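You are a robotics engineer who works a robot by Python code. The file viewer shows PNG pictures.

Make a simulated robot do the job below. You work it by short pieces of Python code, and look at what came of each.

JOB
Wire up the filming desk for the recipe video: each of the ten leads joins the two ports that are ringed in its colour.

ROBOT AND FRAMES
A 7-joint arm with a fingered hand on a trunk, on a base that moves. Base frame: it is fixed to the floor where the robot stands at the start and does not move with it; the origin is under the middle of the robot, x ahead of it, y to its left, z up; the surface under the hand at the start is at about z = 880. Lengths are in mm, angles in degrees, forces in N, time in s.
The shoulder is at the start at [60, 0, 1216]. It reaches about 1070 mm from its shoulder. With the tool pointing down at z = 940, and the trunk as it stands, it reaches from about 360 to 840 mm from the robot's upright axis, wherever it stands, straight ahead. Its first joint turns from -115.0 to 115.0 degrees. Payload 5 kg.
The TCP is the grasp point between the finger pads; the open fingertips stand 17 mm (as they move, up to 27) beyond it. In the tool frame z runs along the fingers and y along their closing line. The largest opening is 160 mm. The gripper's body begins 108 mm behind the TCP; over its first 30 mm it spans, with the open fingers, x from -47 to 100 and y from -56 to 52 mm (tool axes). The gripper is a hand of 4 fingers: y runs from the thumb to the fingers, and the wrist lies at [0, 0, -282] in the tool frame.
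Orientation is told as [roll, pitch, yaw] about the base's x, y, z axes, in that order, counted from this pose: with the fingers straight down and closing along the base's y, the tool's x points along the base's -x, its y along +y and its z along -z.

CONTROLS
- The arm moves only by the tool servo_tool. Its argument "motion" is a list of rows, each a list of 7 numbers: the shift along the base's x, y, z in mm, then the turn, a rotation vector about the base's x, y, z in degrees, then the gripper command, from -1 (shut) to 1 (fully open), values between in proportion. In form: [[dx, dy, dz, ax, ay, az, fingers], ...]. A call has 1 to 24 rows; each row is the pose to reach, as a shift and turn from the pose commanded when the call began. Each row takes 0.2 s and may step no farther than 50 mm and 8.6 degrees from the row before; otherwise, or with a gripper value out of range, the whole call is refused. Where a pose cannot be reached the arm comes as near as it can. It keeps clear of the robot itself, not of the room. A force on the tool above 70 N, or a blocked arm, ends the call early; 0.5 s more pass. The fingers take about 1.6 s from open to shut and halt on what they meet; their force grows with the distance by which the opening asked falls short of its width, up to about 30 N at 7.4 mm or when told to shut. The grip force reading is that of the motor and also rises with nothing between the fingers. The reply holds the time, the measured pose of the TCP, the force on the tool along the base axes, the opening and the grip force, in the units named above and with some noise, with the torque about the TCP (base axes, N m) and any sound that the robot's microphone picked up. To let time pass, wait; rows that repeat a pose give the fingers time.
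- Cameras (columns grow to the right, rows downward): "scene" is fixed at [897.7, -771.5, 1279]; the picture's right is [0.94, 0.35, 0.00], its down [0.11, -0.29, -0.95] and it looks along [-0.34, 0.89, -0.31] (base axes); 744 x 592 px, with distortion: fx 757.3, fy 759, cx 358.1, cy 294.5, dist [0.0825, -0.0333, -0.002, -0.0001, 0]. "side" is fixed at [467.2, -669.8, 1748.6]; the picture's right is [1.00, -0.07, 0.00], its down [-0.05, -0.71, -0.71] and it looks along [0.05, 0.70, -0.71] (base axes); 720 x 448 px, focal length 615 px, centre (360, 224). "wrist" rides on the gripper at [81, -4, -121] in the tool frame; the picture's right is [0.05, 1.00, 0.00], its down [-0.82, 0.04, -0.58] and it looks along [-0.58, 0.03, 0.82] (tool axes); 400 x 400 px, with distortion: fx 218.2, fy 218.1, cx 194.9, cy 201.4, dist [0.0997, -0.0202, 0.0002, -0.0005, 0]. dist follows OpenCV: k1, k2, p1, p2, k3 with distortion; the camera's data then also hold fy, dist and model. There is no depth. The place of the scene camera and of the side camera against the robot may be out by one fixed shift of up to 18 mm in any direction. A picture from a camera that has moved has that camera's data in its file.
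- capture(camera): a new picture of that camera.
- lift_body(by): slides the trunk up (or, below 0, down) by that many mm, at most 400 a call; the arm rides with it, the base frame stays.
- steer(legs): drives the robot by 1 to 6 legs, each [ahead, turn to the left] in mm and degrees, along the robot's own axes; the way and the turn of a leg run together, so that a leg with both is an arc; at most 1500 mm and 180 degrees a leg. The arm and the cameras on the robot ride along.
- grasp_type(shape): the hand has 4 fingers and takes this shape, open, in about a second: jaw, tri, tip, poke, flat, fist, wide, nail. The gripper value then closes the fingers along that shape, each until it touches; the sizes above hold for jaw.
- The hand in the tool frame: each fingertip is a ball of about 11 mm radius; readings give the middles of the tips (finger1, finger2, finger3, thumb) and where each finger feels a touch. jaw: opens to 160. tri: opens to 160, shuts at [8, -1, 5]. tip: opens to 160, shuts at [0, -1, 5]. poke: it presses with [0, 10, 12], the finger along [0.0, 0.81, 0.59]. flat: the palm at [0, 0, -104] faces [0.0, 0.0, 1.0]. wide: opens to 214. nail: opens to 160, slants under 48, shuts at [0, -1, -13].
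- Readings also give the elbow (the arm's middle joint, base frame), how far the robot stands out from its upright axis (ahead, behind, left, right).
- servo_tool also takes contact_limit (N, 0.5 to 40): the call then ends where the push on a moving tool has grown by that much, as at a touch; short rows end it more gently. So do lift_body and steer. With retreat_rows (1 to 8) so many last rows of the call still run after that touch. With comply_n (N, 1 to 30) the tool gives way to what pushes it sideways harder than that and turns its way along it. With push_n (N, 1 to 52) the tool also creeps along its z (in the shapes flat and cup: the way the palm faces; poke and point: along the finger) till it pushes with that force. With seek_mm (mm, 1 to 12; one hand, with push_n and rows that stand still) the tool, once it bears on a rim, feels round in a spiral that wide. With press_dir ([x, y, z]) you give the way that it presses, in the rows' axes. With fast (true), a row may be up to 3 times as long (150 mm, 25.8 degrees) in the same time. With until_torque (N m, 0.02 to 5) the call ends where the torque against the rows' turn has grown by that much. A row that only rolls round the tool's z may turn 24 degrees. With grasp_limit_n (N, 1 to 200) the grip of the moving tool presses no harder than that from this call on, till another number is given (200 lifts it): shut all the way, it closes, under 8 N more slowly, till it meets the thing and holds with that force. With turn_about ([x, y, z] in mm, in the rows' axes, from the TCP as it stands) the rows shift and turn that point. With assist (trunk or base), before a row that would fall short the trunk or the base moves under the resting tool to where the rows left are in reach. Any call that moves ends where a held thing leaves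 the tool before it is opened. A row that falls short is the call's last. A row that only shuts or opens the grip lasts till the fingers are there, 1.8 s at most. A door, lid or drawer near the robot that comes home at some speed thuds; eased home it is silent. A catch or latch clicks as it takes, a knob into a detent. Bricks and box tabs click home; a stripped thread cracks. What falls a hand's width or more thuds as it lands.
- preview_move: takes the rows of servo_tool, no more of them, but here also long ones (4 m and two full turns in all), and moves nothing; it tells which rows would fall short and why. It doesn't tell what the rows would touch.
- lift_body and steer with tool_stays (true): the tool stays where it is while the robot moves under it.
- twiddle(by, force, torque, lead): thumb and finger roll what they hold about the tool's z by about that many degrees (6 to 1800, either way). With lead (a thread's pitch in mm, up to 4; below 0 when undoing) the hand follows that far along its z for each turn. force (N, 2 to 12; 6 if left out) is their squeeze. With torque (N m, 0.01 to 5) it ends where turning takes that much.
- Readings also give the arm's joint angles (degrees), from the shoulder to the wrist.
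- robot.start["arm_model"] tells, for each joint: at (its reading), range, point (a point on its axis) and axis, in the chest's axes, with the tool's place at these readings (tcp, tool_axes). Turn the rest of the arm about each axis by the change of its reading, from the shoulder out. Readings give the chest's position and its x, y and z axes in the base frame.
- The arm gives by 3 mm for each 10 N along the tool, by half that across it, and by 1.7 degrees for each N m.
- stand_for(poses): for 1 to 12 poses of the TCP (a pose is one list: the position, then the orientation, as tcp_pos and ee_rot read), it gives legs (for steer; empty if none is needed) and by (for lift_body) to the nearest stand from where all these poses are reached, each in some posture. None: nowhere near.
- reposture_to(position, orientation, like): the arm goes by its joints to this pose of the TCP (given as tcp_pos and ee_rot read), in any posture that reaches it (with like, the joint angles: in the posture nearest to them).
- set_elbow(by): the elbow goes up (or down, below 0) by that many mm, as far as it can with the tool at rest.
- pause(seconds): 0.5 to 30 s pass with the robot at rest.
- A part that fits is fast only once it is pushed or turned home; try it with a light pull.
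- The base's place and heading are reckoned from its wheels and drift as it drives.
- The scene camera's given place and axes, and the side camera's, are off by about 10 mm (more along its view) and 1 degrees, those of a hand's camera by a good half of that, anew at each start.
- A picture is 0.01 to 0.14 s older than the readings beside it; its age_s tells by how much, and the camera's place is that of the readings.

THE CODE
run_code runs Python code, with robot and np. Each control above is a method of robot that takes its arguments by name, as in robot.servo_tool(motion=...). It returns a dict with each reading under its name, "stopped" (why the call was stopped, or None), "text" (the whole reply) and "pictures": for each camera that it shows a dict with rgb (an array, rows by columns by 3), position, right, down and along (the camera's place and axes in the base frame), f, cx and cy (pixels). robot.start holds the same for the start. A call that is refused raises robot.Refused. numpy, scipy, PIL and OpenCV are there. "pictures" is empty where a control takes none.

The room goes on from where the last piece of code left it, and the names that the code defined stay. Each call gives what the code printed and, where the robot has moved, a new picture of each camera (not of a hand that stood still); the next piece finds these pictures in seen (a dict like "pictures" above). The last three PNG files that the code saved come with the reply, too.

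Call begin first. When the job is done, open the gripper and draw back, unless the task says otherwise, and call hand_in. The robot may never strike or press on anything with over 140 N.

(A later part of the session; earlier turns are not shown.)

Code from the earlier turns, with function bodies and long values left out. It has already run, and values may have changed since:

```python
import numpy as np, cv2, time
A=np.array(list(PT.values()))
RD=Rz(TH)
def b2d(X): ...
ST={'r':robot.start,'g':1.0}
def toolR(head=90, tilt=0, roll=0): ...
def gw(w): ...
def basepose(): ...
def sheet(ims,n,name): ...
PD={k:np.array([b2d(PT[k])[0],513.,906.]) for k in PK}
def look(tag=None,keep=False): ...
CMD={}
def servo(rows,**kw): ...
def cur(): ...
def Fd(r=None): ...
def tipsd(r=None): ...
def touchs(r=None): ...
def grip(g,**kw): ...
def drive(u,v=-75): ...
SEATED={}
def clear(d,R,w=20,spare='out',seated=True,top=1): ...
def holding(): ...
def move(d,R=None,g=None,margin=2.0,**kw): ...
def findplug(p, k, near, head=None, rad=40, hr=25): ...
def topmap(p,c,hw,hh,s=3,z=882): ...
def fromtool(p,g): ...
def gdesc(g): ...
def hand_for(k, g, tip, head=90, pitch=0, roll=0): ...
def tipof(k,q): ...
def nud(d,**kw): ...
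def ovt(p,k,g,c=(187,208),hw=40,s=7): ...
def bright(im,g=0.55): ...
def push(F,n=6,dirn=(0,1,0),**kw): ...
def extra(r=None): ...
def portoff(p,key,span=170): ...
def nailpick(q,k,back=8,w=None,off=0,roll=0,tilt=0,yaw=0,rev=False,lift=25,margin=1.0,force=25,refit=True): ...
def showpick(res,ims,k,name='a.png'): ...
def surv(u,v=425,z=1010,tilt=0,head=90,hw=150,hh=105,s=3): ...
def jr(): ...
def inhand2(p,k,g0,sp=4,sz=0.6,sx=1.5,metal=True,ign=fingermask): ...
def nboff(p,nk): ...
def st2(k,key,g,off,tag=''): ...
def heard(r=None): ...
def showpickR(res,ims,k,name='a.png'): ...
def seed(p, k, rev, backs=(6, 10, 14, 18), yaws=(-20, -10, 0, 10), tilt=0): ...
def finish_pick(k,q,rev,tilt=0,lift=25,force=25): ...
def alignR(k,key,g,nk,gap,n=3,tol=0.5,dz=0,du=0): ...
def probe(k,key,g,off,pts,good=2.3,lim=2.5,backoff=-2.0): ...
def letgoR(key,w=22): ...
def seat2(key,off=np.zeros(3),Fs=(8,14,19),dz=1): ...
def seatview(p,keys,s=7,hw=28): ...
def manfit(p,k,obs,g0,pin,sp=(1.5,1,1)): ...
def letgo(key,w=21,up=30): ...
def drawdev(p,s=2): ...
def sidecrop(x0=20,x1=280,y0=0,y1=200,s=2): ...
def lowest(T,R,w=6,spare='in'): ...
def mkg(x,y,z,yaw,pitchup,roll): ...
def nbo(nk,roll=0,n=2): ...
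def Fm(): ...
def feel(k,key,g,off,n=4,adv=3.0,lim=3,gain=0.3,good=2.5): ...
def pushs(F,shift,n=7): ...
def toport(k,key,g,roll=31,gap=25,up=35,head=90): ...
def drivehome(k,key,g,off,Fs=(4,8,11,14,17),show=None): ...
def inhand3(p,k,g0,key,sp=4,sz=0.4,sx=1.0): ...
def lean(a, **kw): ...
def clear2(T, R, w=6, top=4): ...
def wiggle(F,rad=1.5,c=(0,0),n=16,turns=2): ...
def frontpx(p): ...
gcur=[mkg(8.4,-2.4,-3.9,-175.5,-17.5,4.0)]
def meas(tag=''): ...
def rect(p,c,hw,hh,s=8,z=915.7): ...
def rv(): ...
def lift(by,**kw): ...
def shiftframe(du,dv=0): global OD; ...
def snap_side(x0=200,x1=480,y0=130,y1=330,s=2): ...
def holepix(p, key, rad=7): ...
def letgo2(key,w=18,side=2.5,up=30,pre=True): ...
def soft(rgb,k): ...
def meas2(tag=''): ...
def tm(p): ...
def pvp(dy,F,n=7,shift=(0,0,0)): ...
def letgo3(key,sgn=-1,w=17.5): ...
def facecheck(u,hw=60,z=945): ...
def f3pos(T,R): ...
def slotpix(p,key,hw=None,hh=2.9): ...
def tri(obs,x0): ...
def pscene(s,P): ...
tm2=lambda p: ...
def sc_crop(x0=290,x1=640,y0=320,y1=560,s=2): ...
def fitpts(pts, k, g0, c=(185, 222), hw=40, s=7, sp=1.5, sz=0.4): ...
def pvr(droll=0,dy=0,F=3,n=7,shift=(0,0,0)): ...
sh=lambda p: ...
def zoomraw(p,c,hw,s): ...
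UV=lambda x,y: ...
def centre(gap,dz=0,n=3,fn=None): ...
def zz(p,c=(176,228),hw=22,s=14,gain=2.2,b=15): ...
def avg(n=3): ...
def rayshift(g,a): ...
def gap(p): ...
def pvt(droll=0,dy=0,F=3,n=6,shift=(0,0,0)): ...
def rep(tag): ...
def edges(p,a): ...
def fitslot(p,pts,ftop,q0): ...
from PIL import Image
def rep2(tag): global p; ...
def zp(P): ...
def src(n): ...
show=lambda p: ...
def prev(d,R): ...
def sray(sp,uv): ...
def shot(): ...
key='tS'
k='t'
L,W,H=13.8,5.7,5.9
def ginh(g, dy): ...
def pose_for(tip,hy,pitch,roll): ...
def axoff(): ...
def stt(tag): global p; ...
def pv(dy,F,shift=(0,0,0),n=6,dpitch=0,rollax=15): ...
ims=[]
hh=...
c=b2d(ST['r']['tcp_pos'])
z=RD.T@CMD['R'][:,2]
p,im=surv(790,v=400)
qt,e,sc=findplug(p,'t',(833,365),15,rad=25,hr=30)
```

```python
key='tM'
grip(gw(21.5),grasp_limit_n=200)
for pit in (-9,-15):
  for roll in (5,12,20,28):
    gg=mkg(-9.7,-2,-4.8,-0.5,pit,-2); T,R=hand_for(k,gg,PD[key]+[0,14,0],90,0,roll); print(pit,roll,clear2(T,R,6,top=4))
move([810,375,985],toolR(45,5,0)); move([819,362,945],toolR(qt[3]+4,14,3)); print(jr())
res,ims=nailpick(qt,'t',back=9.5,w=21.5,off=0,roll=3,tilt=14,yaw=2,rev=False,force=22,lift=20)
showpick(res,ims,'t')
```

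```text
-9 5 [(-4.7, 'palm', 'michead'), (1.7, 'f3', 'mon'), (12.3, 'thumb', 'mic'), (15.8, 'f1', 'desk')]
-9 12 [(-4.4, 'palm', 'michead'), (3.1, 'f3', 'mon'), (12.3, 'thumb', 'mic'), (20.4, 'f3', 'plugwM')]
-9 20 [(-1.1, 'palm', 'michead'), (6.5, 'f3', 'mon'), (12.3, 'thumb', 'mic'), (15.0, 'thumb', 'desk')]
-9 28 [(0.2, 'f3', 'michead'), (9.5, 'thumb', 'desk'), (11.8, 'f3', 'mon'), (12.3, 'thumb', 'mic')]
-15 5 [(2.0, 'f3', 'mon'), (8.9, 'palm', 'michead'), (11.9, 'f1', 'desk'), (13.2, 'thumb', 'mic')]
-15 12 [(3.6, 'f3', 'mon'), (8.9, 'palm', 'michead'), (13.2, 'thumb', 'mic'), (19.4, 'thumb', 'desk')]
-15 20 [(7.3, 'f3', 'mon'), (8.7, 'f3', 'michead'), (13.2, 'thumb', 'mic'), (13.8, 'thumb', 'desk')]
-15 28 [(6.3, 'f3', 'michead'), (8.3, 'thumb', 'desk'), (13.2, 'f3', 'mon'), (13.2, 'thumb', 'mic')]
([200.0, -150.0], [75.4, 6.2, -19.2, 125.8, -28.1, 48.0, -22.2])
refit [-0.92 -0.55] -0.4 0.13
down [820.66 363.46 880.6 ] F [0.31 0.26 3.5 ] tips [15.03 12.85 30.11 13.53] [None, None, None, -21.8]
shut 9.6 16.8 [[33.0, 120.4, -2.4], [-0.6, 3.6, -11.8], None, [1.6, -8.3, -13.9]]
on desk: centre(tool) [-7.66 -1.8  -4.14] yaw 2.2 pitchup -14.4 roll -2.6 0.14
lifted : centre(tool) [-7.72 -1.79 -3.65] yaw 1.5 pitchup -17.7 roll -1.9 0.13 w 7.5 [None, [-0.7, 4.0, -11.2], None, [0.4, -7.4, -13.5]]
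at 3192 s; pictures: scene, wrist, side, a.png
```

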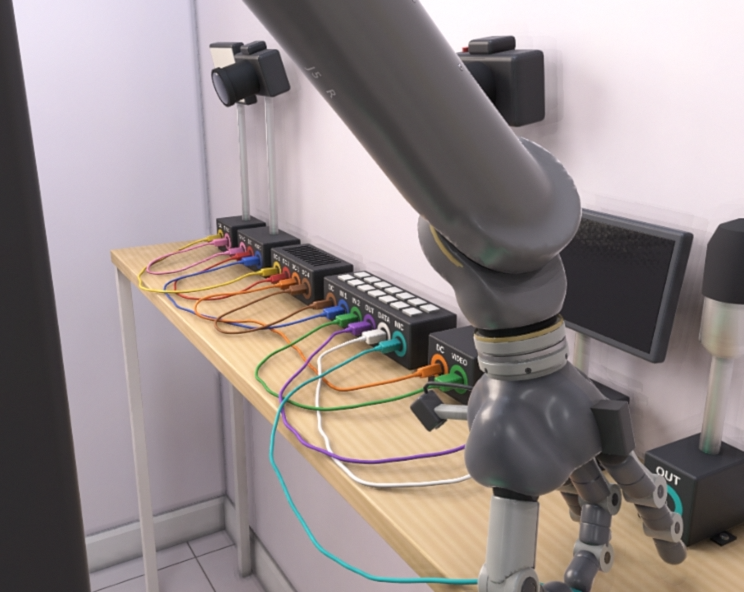

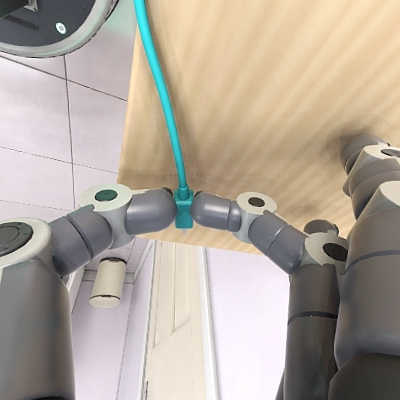

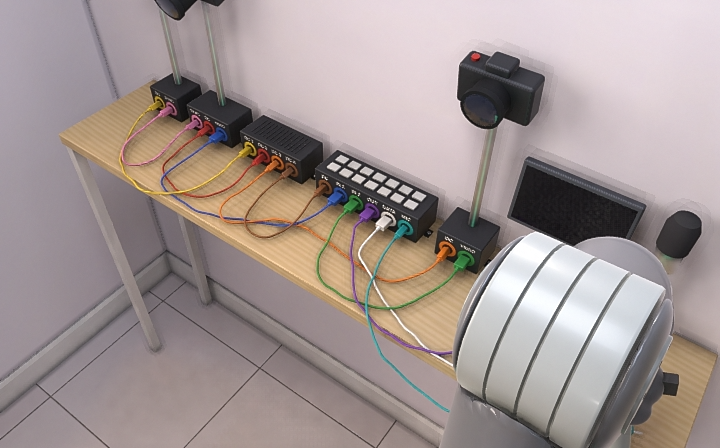

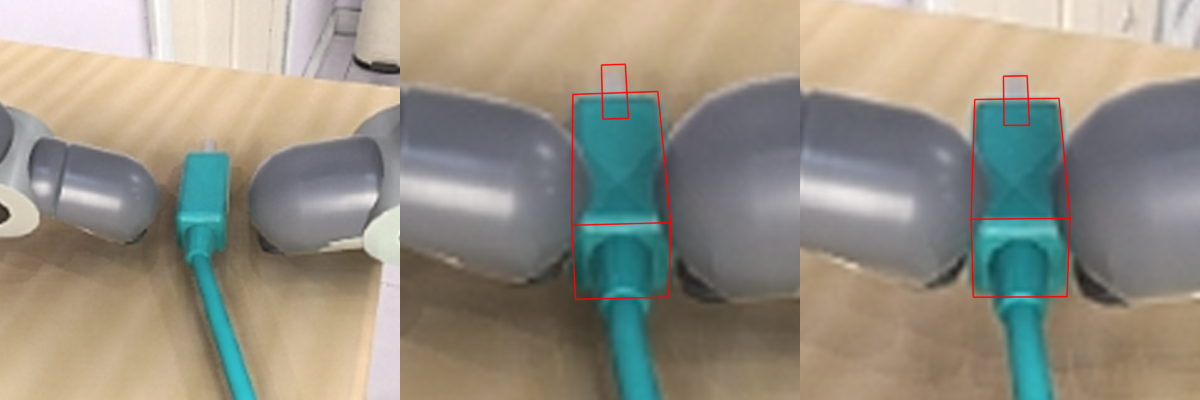

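```python
g=res[1]; gcur[0]=g; ims=[]
for d,R_ in (([840,385,960],toolR(25,17,4)),([852,400,1080],toolR(30,20,4)),([852,410,1160],toolR(40,24,4))):
    r=move(d,R_,step=8,astep=3,contact_limit=2.5); print(d,b2d(r['tcp_pos']).round(),Fd(),ST['r']['grip_width'],ST['r']['finger_force'],r['stopped'],jr()[1])
    ims.append(sc_crop(200,744,192,592,1))
    if r['stopped'] or not holding(): break
sheet(ims,3,'a.png')
```

```text
[840, 385, 960] [841. 387. 961.] [ 0.61 -0.27 -0.5 ] 7.5 10.0 None [76.3, 6.8, -21.0, 123.5, -28.3, 46.0, -28.5]
[852, 400, 1080] [ 851.  400. 1080.] [-0.68  0.35 -0.6 ] 7.5 9.9 None [74.6, -1.3, -21.6, 113.7, -35.6, 63.6, -40.7]
[852, 410, 1160] [ 851.  411. 1161.] [-0.54 -0.45 -0.3 ] 7.5 10.3 None [73.2, -5.1, -21.7, 106.5, -39.1, 71.2, -53.8]
at 3205 s; pictures: scene, wrist, side, a.png
```

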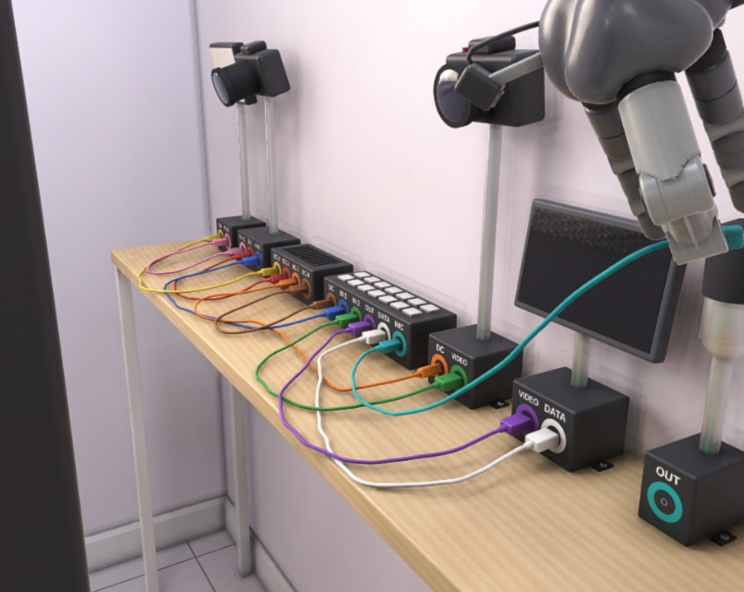

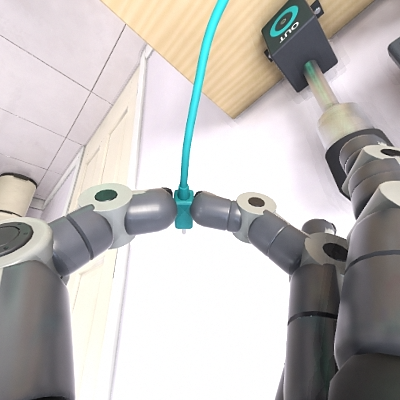

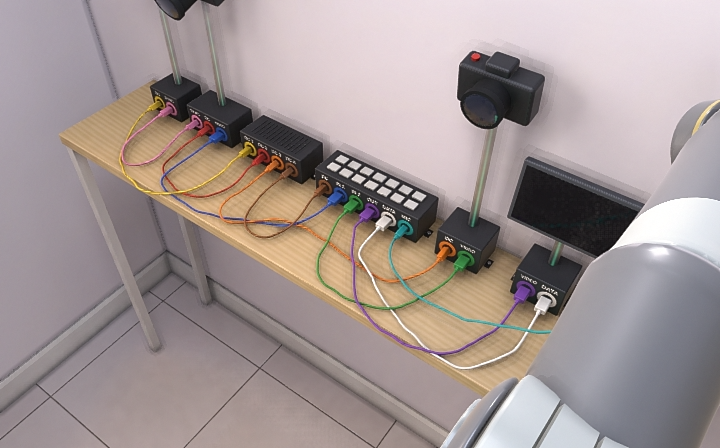

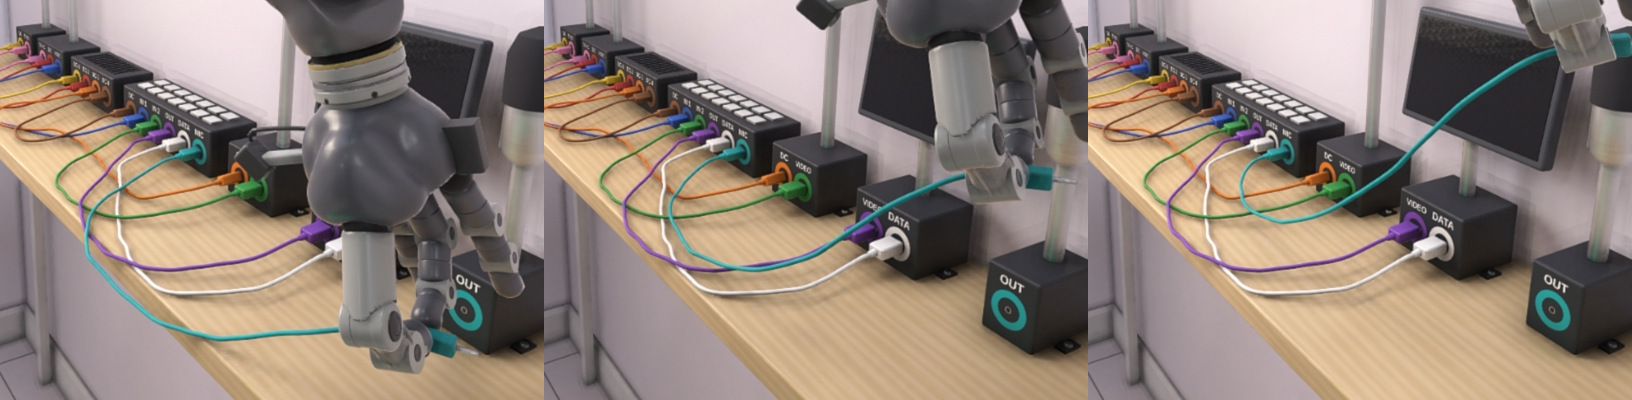

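```python
for d,R_ in (([850,432,1060],toolR(62,20,8)),([835,448,975],toolR(80,18,12)),([800,452,935],toolR(90,17,15))):
    r=move(d,R_,step=8,astep=3); print(d,b2d(r['tcp_pos']).round(),Fd(),ST['r']['grip_width'],ST['r']['finger_force'],r['stopped'],jr()[1])
    if r['stopped'] or not holding(): break
p=avg(3); print(portoff(p,key))
g2,qq,e=inhand2(p,k,g,sp=4,sz=0.5,metal=False); print(gdesc(g2),e,touchs())
sheet([ovt(p,k,g2,c=(185,215),hw=35,s=10),zz(p,c=(185,215),hw=35,s=10,gain=1.5)],2,'a.png')
```

```text
[850, 432, 1060] [ 849.  432. 1061.] [-0.86 -0.06 -0.8 ] 7.5 9.8 None [74.5, 0.3, -30.6, 115.4, -10.0, 49.9, -87.6]
[835, 448, 975] [836. 446. 976.] [ 0.51  0.17 -0.1 ] 7.5 9.7 None [83.5, 11.6, -28.2, 116.9, 18.4, 46.9, -129.3]
[800, 452, 935] [798. 452. 935.] [-0.6  -0.37 -0.8 ] 7.5 10.0 None [89.8, 16.8, -20.2, 116.7, 26.4, 47.7, -144.1]
[ 1.94 -2.52  0.  ]
centre(tool) [-7.57 -1.2  -3.95] yaw 1.2 pitchup -16.1 roll -0.0 0.18511274579836062 [None, [0.7, 4.4, -11.5], None, [1.2, -8.0, -13.4]]
at 3212 s; pictures: scene, wrist, side, a.png
```

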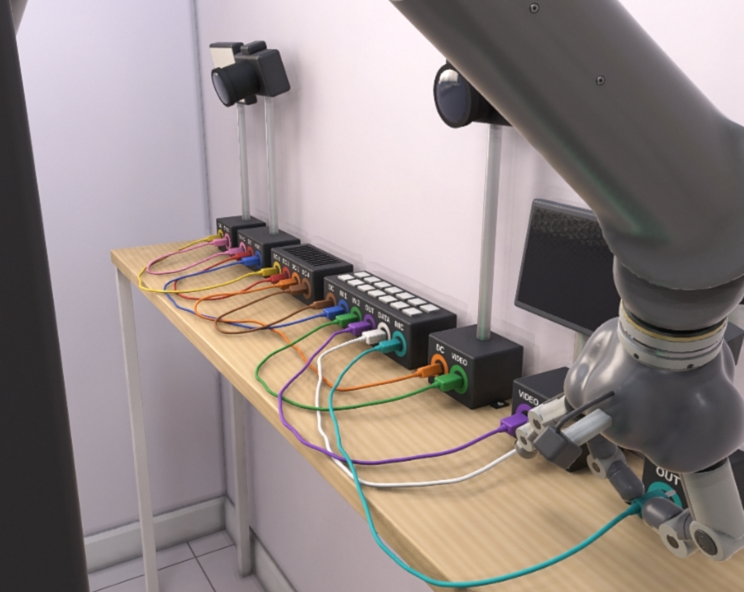

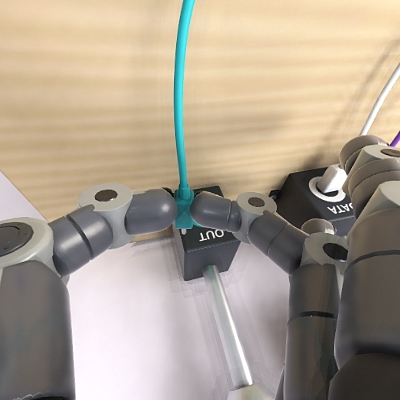

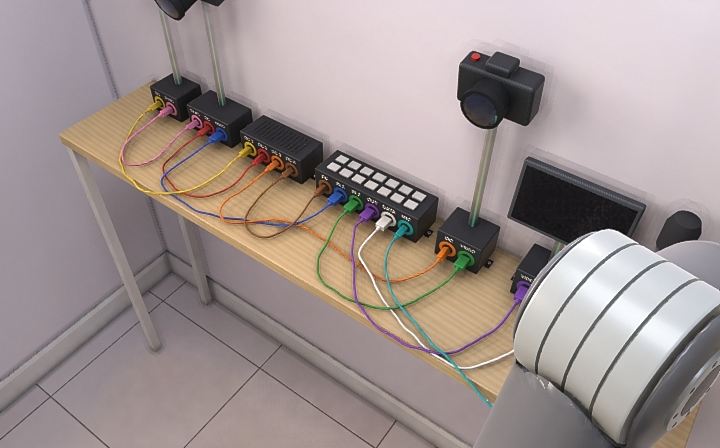

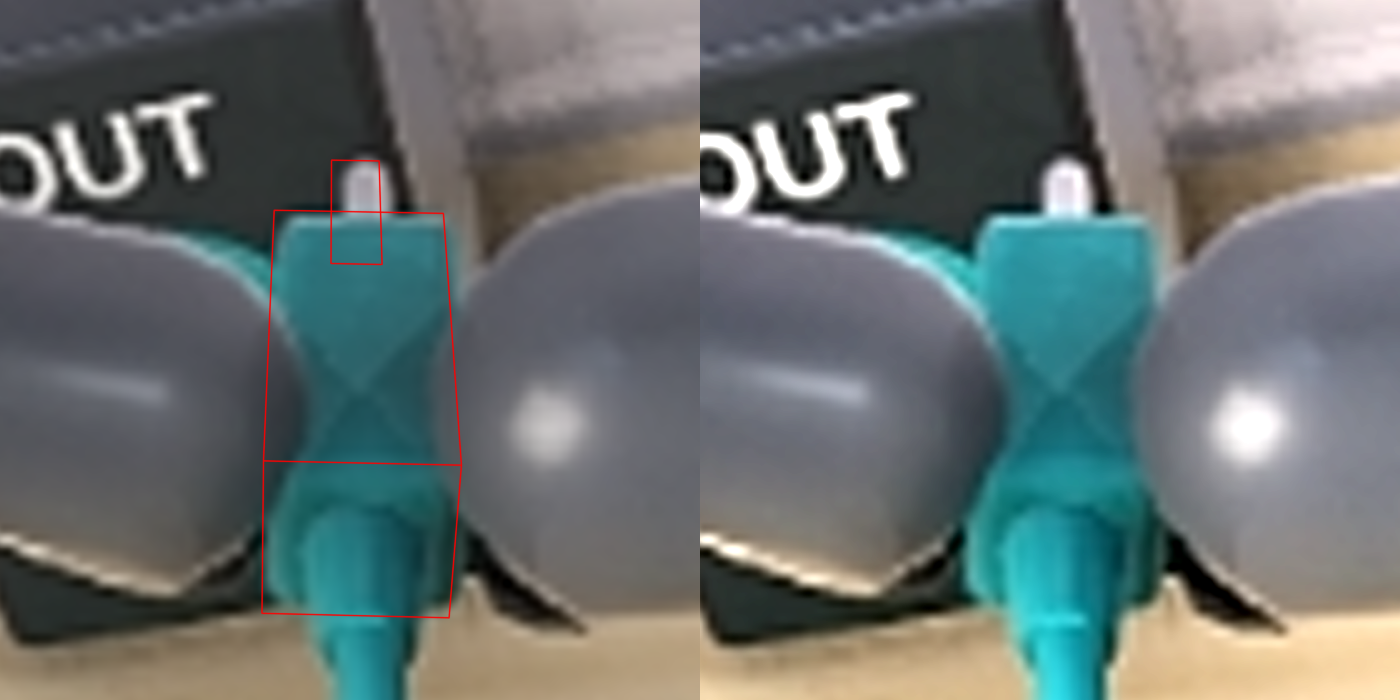

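```python
pts=[([L,W-0.6,H],(283,220)),([L,-W+0.6,H],(451,218)),([L+14,0,0.8],(366,161)),([-L,0,H],(366,468)),([-L,W-0.3,-H],(270,605)),([-L,-W+0.3,-H],(452,608))]
g,e=fitpts(pts,k,g2,c=(185,215),hw=35,s=10,sp=3,sz=0.2); print(gdesc(g),e); gcur[0]=g
for roll in (16,20,24,28):
    T,R=hand_for(k,g,PD[key]+[0,14,0],90,1,roll); print(roll,clear2(T,R,6,top=4),clear(T,R,19,'out',top=3))
T,R=hand_for(k,g,PD[key]+[2,-18,0],90,1,22); move(T,R,step=4,astep=2.5); print(jr())
p,o=centre(7,dz=-0.8,n=3,fn=holepix); print(portoff(p,key))
sheet([ovt(p,k,g,c=(183,222),hw=35,s=10),zz(p,c=(183,222),hw=35,s=10,gain=1.8)],2,'a.png'); print(clear2(cur(),CMD['R'],6),touchs())
```

```text
centre(tool) [-7.72 -1.68 -3.92] yaw 0.5 pitchup -15.8 roll -1.0 1.8913966362263561
16 [(6.0, 'f3', 'mon'), (9.4, 'f3', 'michead'), (12.1, 'thumb', 'mic'), (17.6, 'thumb', 'desk')] [(1.3, 'f3', 'mon'), (10.7, 'f3', 'michead'), (12.1, 'thumb', 'mic')]
20 [(8.1, 'f3', 'mon'), (8.8, 'f3', 'michead'), (12.1, 'thumb', 'mic'), (14.8, 'thumb', 'desk')] [(9.2, 'f3', 'mon'), (9.8, 'f3', 'michead'), (12.1, 'thumb', 'mic')]
24 [(8.9, 'f3', 'michead'), (10.6, 'f3', 'mon'), (11.9, 'thumb', 'desk'), (12.0, 'thumb', 'mic')] [(9.8, 'f3', 'michead'), (12.0, 'thumb', 'mic'), (16.9, 'f3', 'mon')]
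28 [(6.0, 'f3', 'michead'), (9.2, 'thumb', 'desk'), (12.0, 'thumb', 'mic'), (14.0, 'f3', 'mon')] [(8.4, 'f3', 'michead'), (12.0, 'thumb', 'mic'), (21.9, 'f3', 'screen0')]
([360.0, -20.0], [94.7, 22.2, -15.9, 116.0, 37.1, 50.5, -153.5])
 rel [  1.59 -16.59   1.22] o [-2.8  0.  -0.6] 57
 rel [ 0.59 -7.41 -1.66] o [-1.9  0.  -0.3] 48
 rel [ 0.21 -7.2  -0.48] o [-1.8  0.   0.1] 52
[ 0.16 -1.29  0.  ]
[(12.3, 'thumb', 'desk'), (12.7, 'f3', 'mon'), (30.0, 'f3', 'michead'), (34.0, 'thumb', 'mic')] [None, [-0.3, 4.4, -12.1], None, [1.3, -8.4, -13.1]]
at 3217 s; pictures: scene, wrist, side, a.png
```

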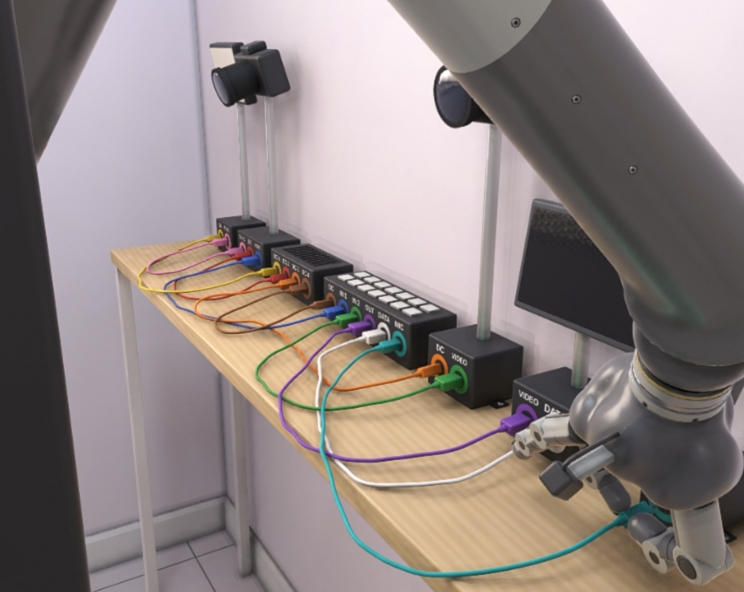

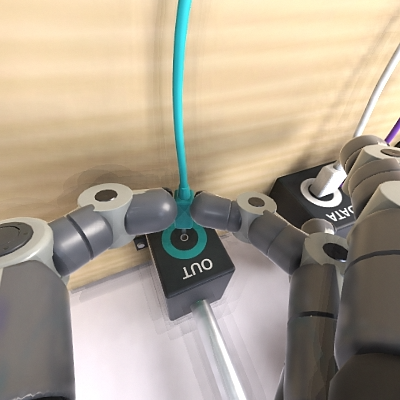

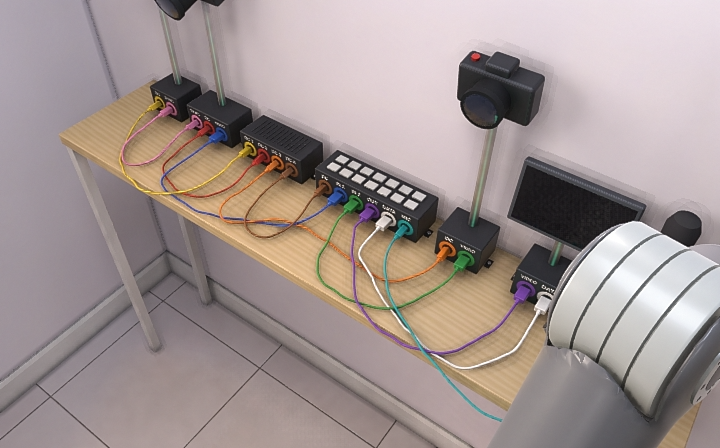

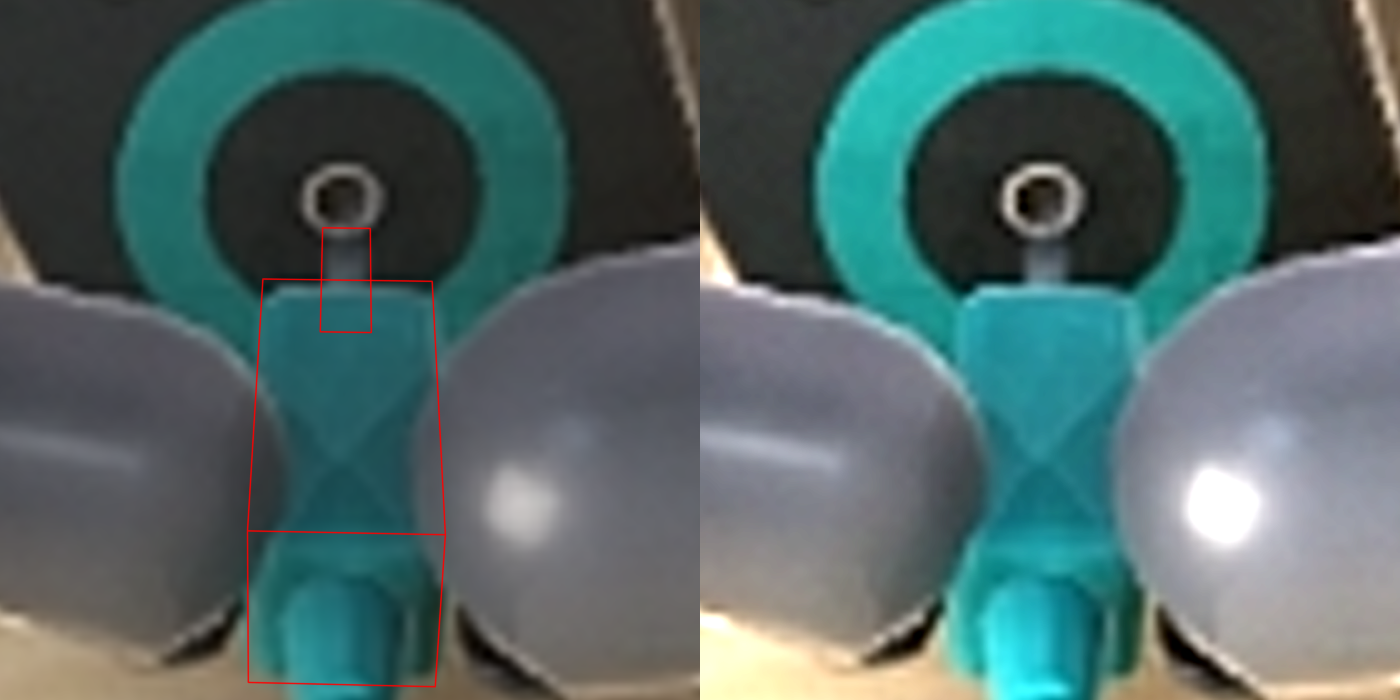

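```python
off=np.array([-1.8,0,0.0]); c_=(183,222); grip(-1,grasp_limit_n=18)
t=probe(k,key,g,off,[(-0.3,-0.6)],good=2.3,lim=2.0,backoff=-3)
p=avg(2); sheet([ovt(p,k,g,c=c_,hw=35,s=10),zz(p,c=c_,hw=35,s=10,gain=1.8)],2,'a.png'); print(tipof(k,fromtool(p,g))-PD[key]-off,touchs(),ST['r']['finger_force'])
```

```text
creep -> [ 0.02  2.61 -0.22] free F [-0.52 -1.87  0.2 ] M [0.01 0.01 0.  ] [1, 3] 8.1
[ 0.02  2.61 -0.22] [None, [0.0, 4.0, -12.3], None, [1.2, -8.2, -12.8]] 8.1
at 3221 s; pictures: scene, wrist, side, a.png
```

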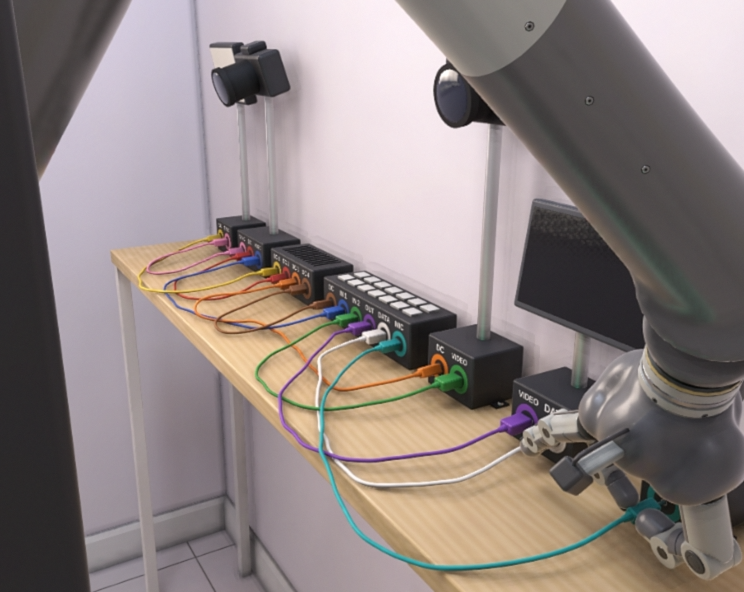

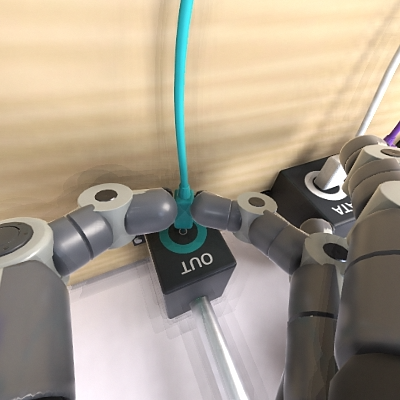

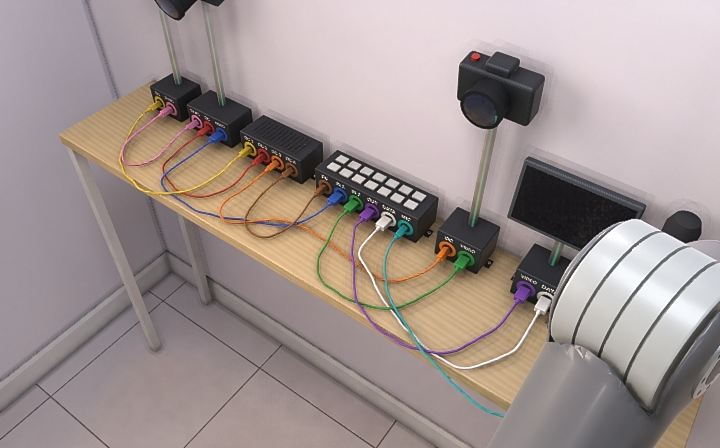

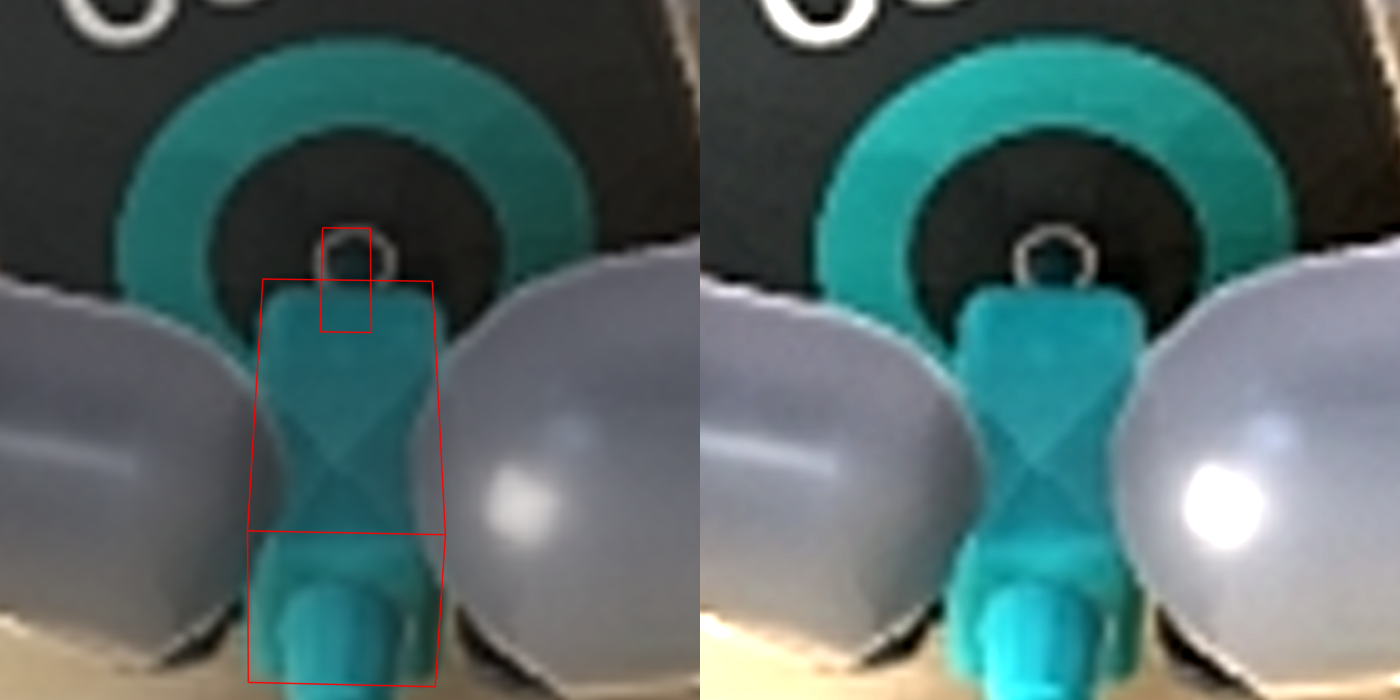

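```python
show=lambda p: ovt(p,k,g,c=c_,hw=35,s=5)
hh,ims=drivehome(k,key,g,off,Fs=(3,5,8,11,14,17),show=show); sheet(ims,3,'a.png'); print(hh,clear2(b2d(ST['r']['tcp_pos']),CMD['R'],6,top=3))
```

```text
3 tip [-0.4   3.85 -0.5 ] F [ 0.41 -1.74 -0.5 ] M [0.03 0.03 0.  ] [1, 3] w 7.3 17.7 []
  5 tip [-0.88  5.66  0.05] F [ 1.51 -2.13  0.  ] M [-0.02 -0.01 -0.03] [1, 3] w 7.1 17.7 []
  8 tip [-0.14  8.87 -0.94] F [ 0.01 -6.11  2.  ] M [ 0.05 -0.04  0.  ] [1, 3] w 7.1 17.7 []
  11 tip [-0.42 10.19 -0.45] F [-0.15 -9.5   1.8 ] M [ 0.11 -0.02 -0.03] [1, 3] w 7.2 18.3 []
  14 tip [ 0.54 13.7   0.49] F [ -0.56 -10.1   -0.7 ] M [ 0.13 -0.01 -0.05] [1, 3] w 7.2 17.6 ['heard: snap']
True [(7.3, 'f3', 'mon'), (9.0, 'f3', 'michead'), (12.4, 'thumb', 'mic')]
at 3230 s; pictures: scene, wrist, side, a.png
```

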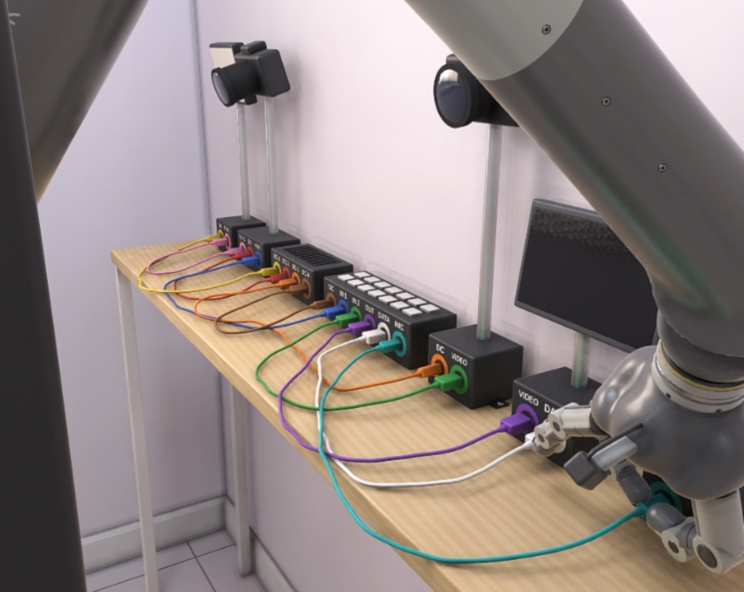

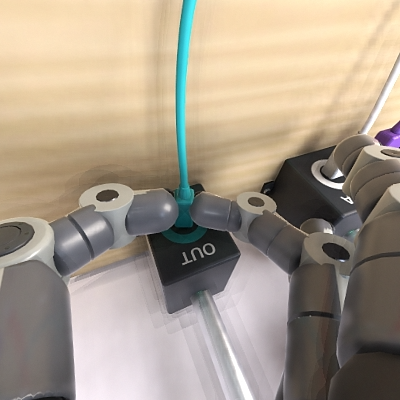

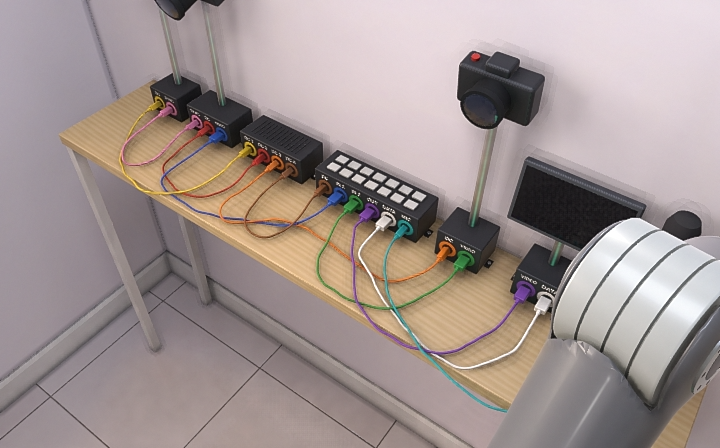

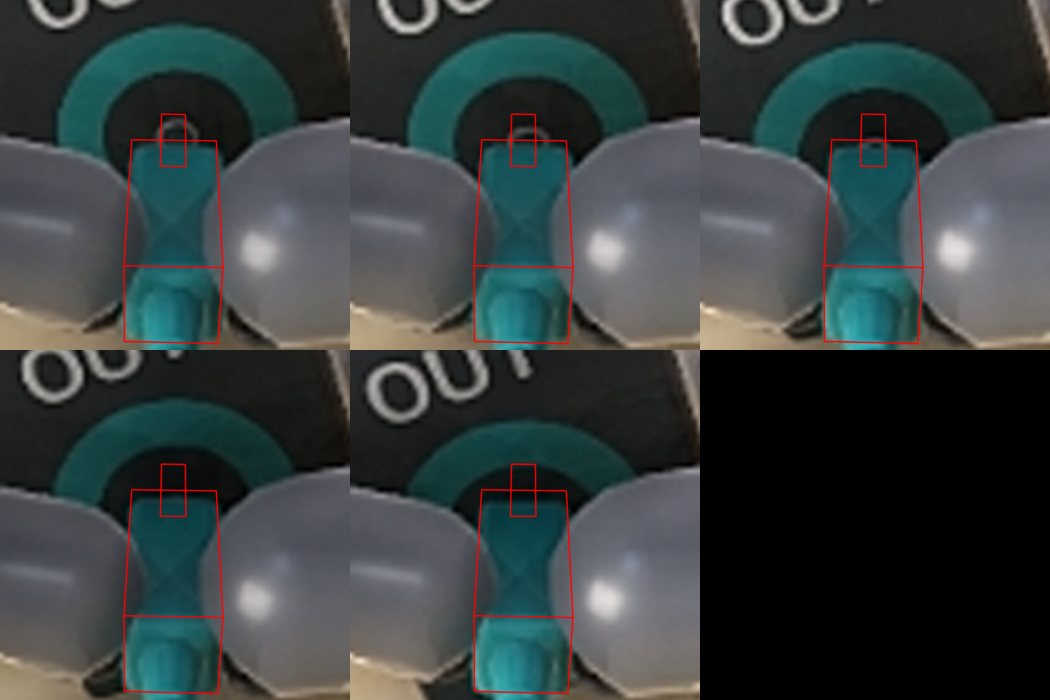

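```python
push(13,n=6); st2(k,key,g,off,'home')
letgo2(key,w=20,side=0,up=35)
move([780,420,975],toolR(90,10,3)); print(len(SEATED))
move([740,395,1000],toolR(0,0,0)); move([740,405,990],toolR(-90,0,0)); print(jr())
A=[facecheck(777,hw=45),facecheck(626,hw=45)]; sheet(A,2,'a.png')
```

```text
home tip [ 0.57 13.82  0.53] F [ -0.27 -13.11  -0.2 ] M [ 0.13 -0.03 -0.04] [1, 3] w 7.2 18.3 []
eased [ 0.41 -1.74  0.8 ]
None [-0.46  0.4  -0.6 ] 19.8 []
[-0.6  -0.37  0.2 ] None
[0.32 0.4  0.7 ] []
20
Traceback (most recent call last):
  File "code448", line 4, in <module>
    move([740,395,1000],toolR(0,0,0)); move([740,405,990],toolR(-90,0,0)); print(jr())
    ~~~~^^^^^^^^^^^^^^^^^^^^^^^^^^^^^
  File "code33", line 43, in move
    if c[0]<min(margin,st-0.3): raise Clash((round(t,2),c))
                                ^^^^^^^^^^^^^^^^^^^^^^^^^^^
Clash: (np.float64(0.79), (0.3, 'f3', 'michead'))
at 3238 s; pictures: scene, wrist, side
```

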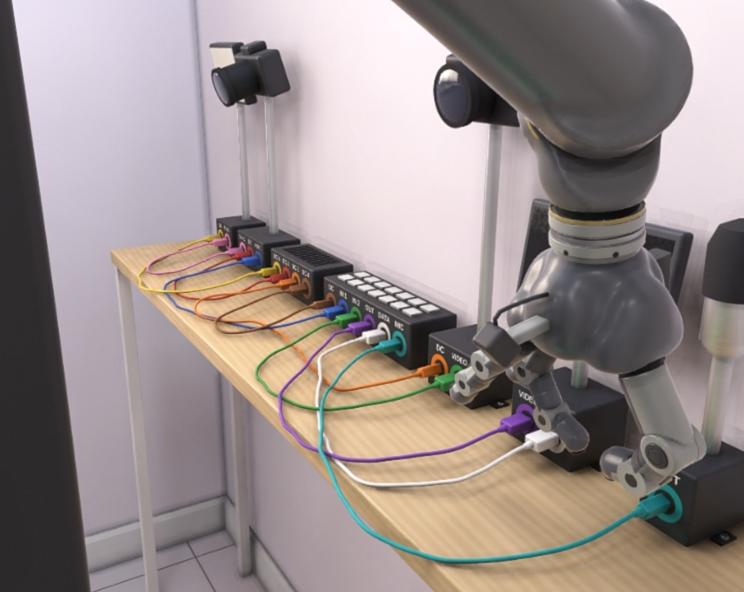

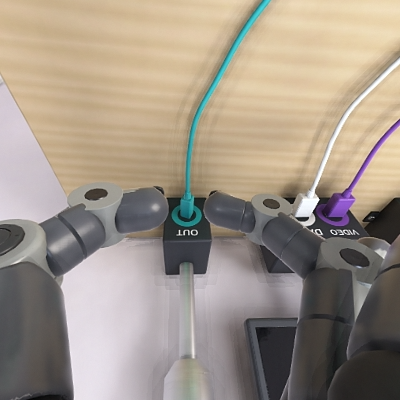

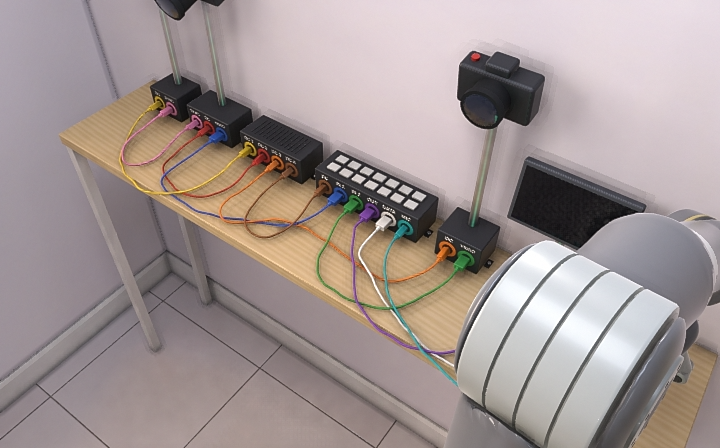

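```python
move([740,365,1000],toolR(90,0,0)); move([740,365,1000],toolR(0,0,0)); move([740,375,1000],toolR(-90,0,0)); print(jr())
A=[facecheck(777,hw=45),facecheck(626,hw=45)]; sheet(A,2,'a.png')
```

```text
SHORT 4.7 0.1
([210.0, -240.0], [52.3, 10.1, -42.9, 113.2, -11.0, 69.8, 64.9])
Traceback (most recent call last):
  File "code449", line 2, in <module>
    A=[facecheck(777,hw=45),facecheck(626,hw=45)]; sheet(A,2,'a.png')
       ~~~~~~~~~^^^^^^^^^^^
  File "code335", line 7, in facecheck
    move([u,428,z],toolR(-90,-5,0)); p=look(); return np.array(bright(topmap(p,(u,497),hw,22,s=8,z=915.7),0.7))
    ~~~~^^^^^^^^^^^^^^^^^^^^^^^^^^^
  File "code33", line 43, in move
    if c[0]<min(margin,st-0.3): raise Clash((round(t,2),c))
                                ^^^^^^^^^^^^^^^^^^^^^^^^^^^
Clash: (np.float64(1.0), (-3.8, 'cam', 'michead'))
at 3245 s; pictures: scene, wrist, side
```

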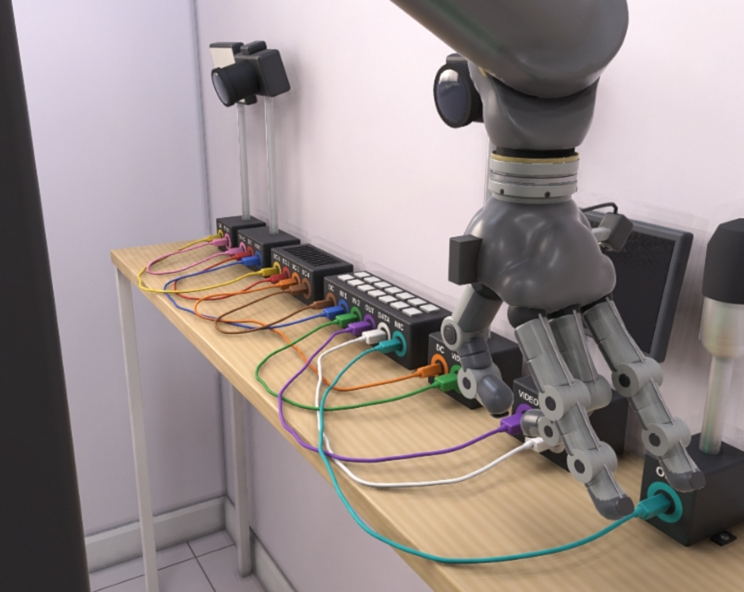

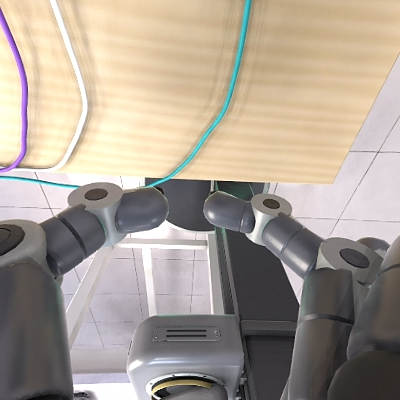

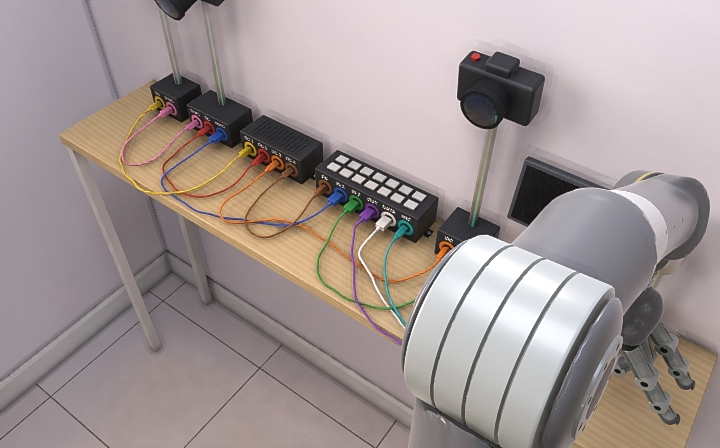

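```python
def fc(uh,uc,hw,z=945,n=3):
    move([uh,428,z],toolR(-90,-5,0)); p=avg(n); return np.array(bright(topmap(p,(uc,497),hw,22,s=8,z=915.7),0.7))
move([712,400,960],toolR(-90,-5,0))
A=[fc(712,777,45),fc(626,626,45),fc(470,470,45)]
A.append(fc(341,341,45)); sheet(A,2,'a.png')
```

```text
at 3251 s; pictures: scene, wrist, side, a.png
```

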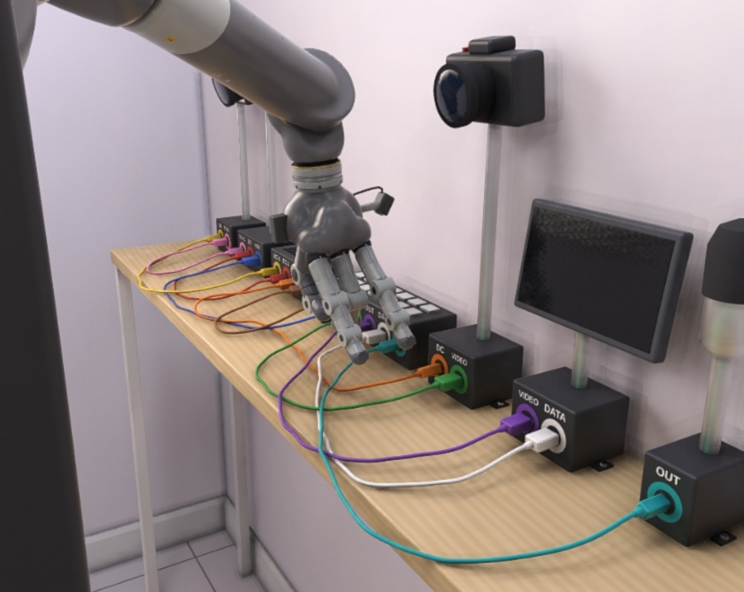

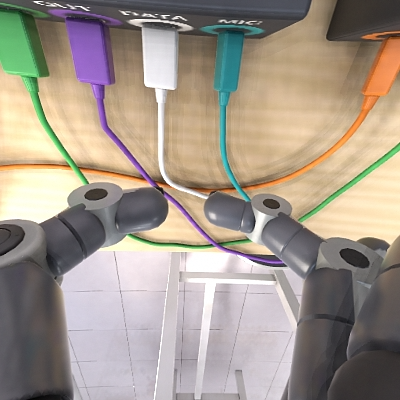

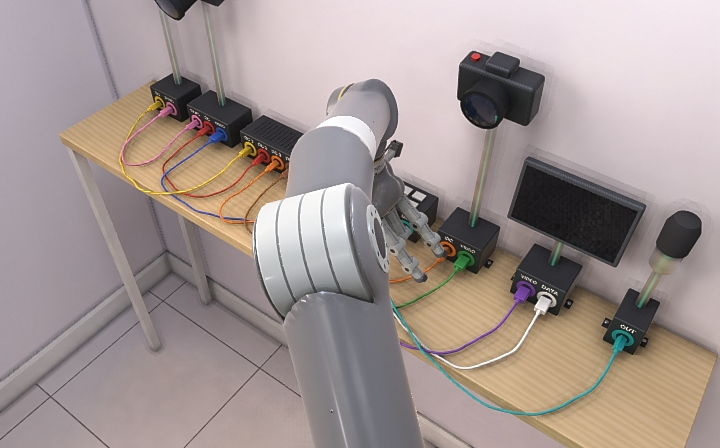

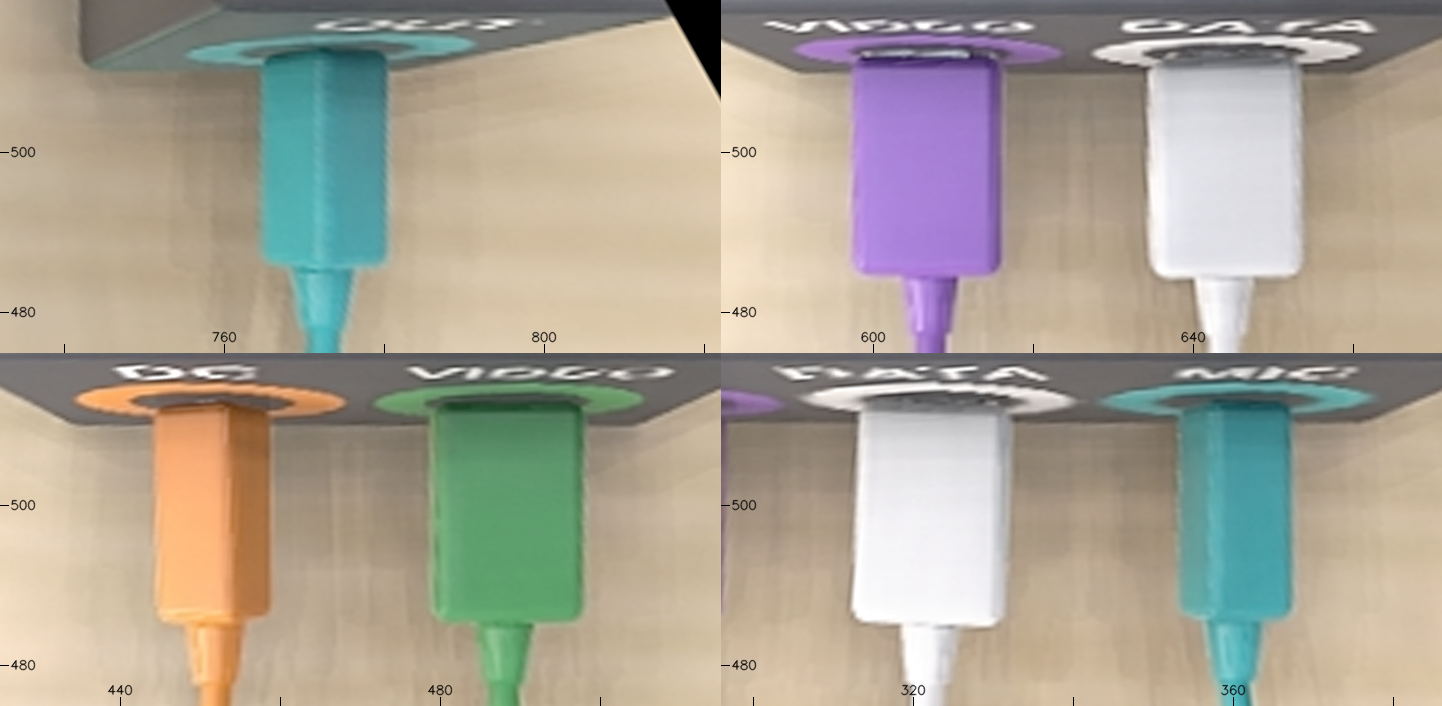

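```python
move([380,400,1005],toolR(-90,0,0)); drive(400); print(basepose())
def fc2(uh,hw=45):
    move([uh,405,975],toolR(-90,-5,0)); return fc(uh,uh,hw)
A=[fc2(265),fc(189,189,45),fc(63,63,45),fc(-13,-13,45)]; sheet(A,2,'a.png')
move([0,400,1005],toolR(-90,0,0)); drive(30); print(basepose())
B=[fc2(-136),fc(-174,-174,45),fc(-295,-295,45)]; sheet(B,2,'b.png')
```

```text
(np.float64(384.1831232955445), np.float64(-80.76731234324411), np.float64(181.80916568905172))
(np.float64(38.290883154088974), np.float64(-71.07101356867676), np.float64(178.7091656890517))
at 3269 s; pictures: scene, wrist, side, a.png, b.png
```

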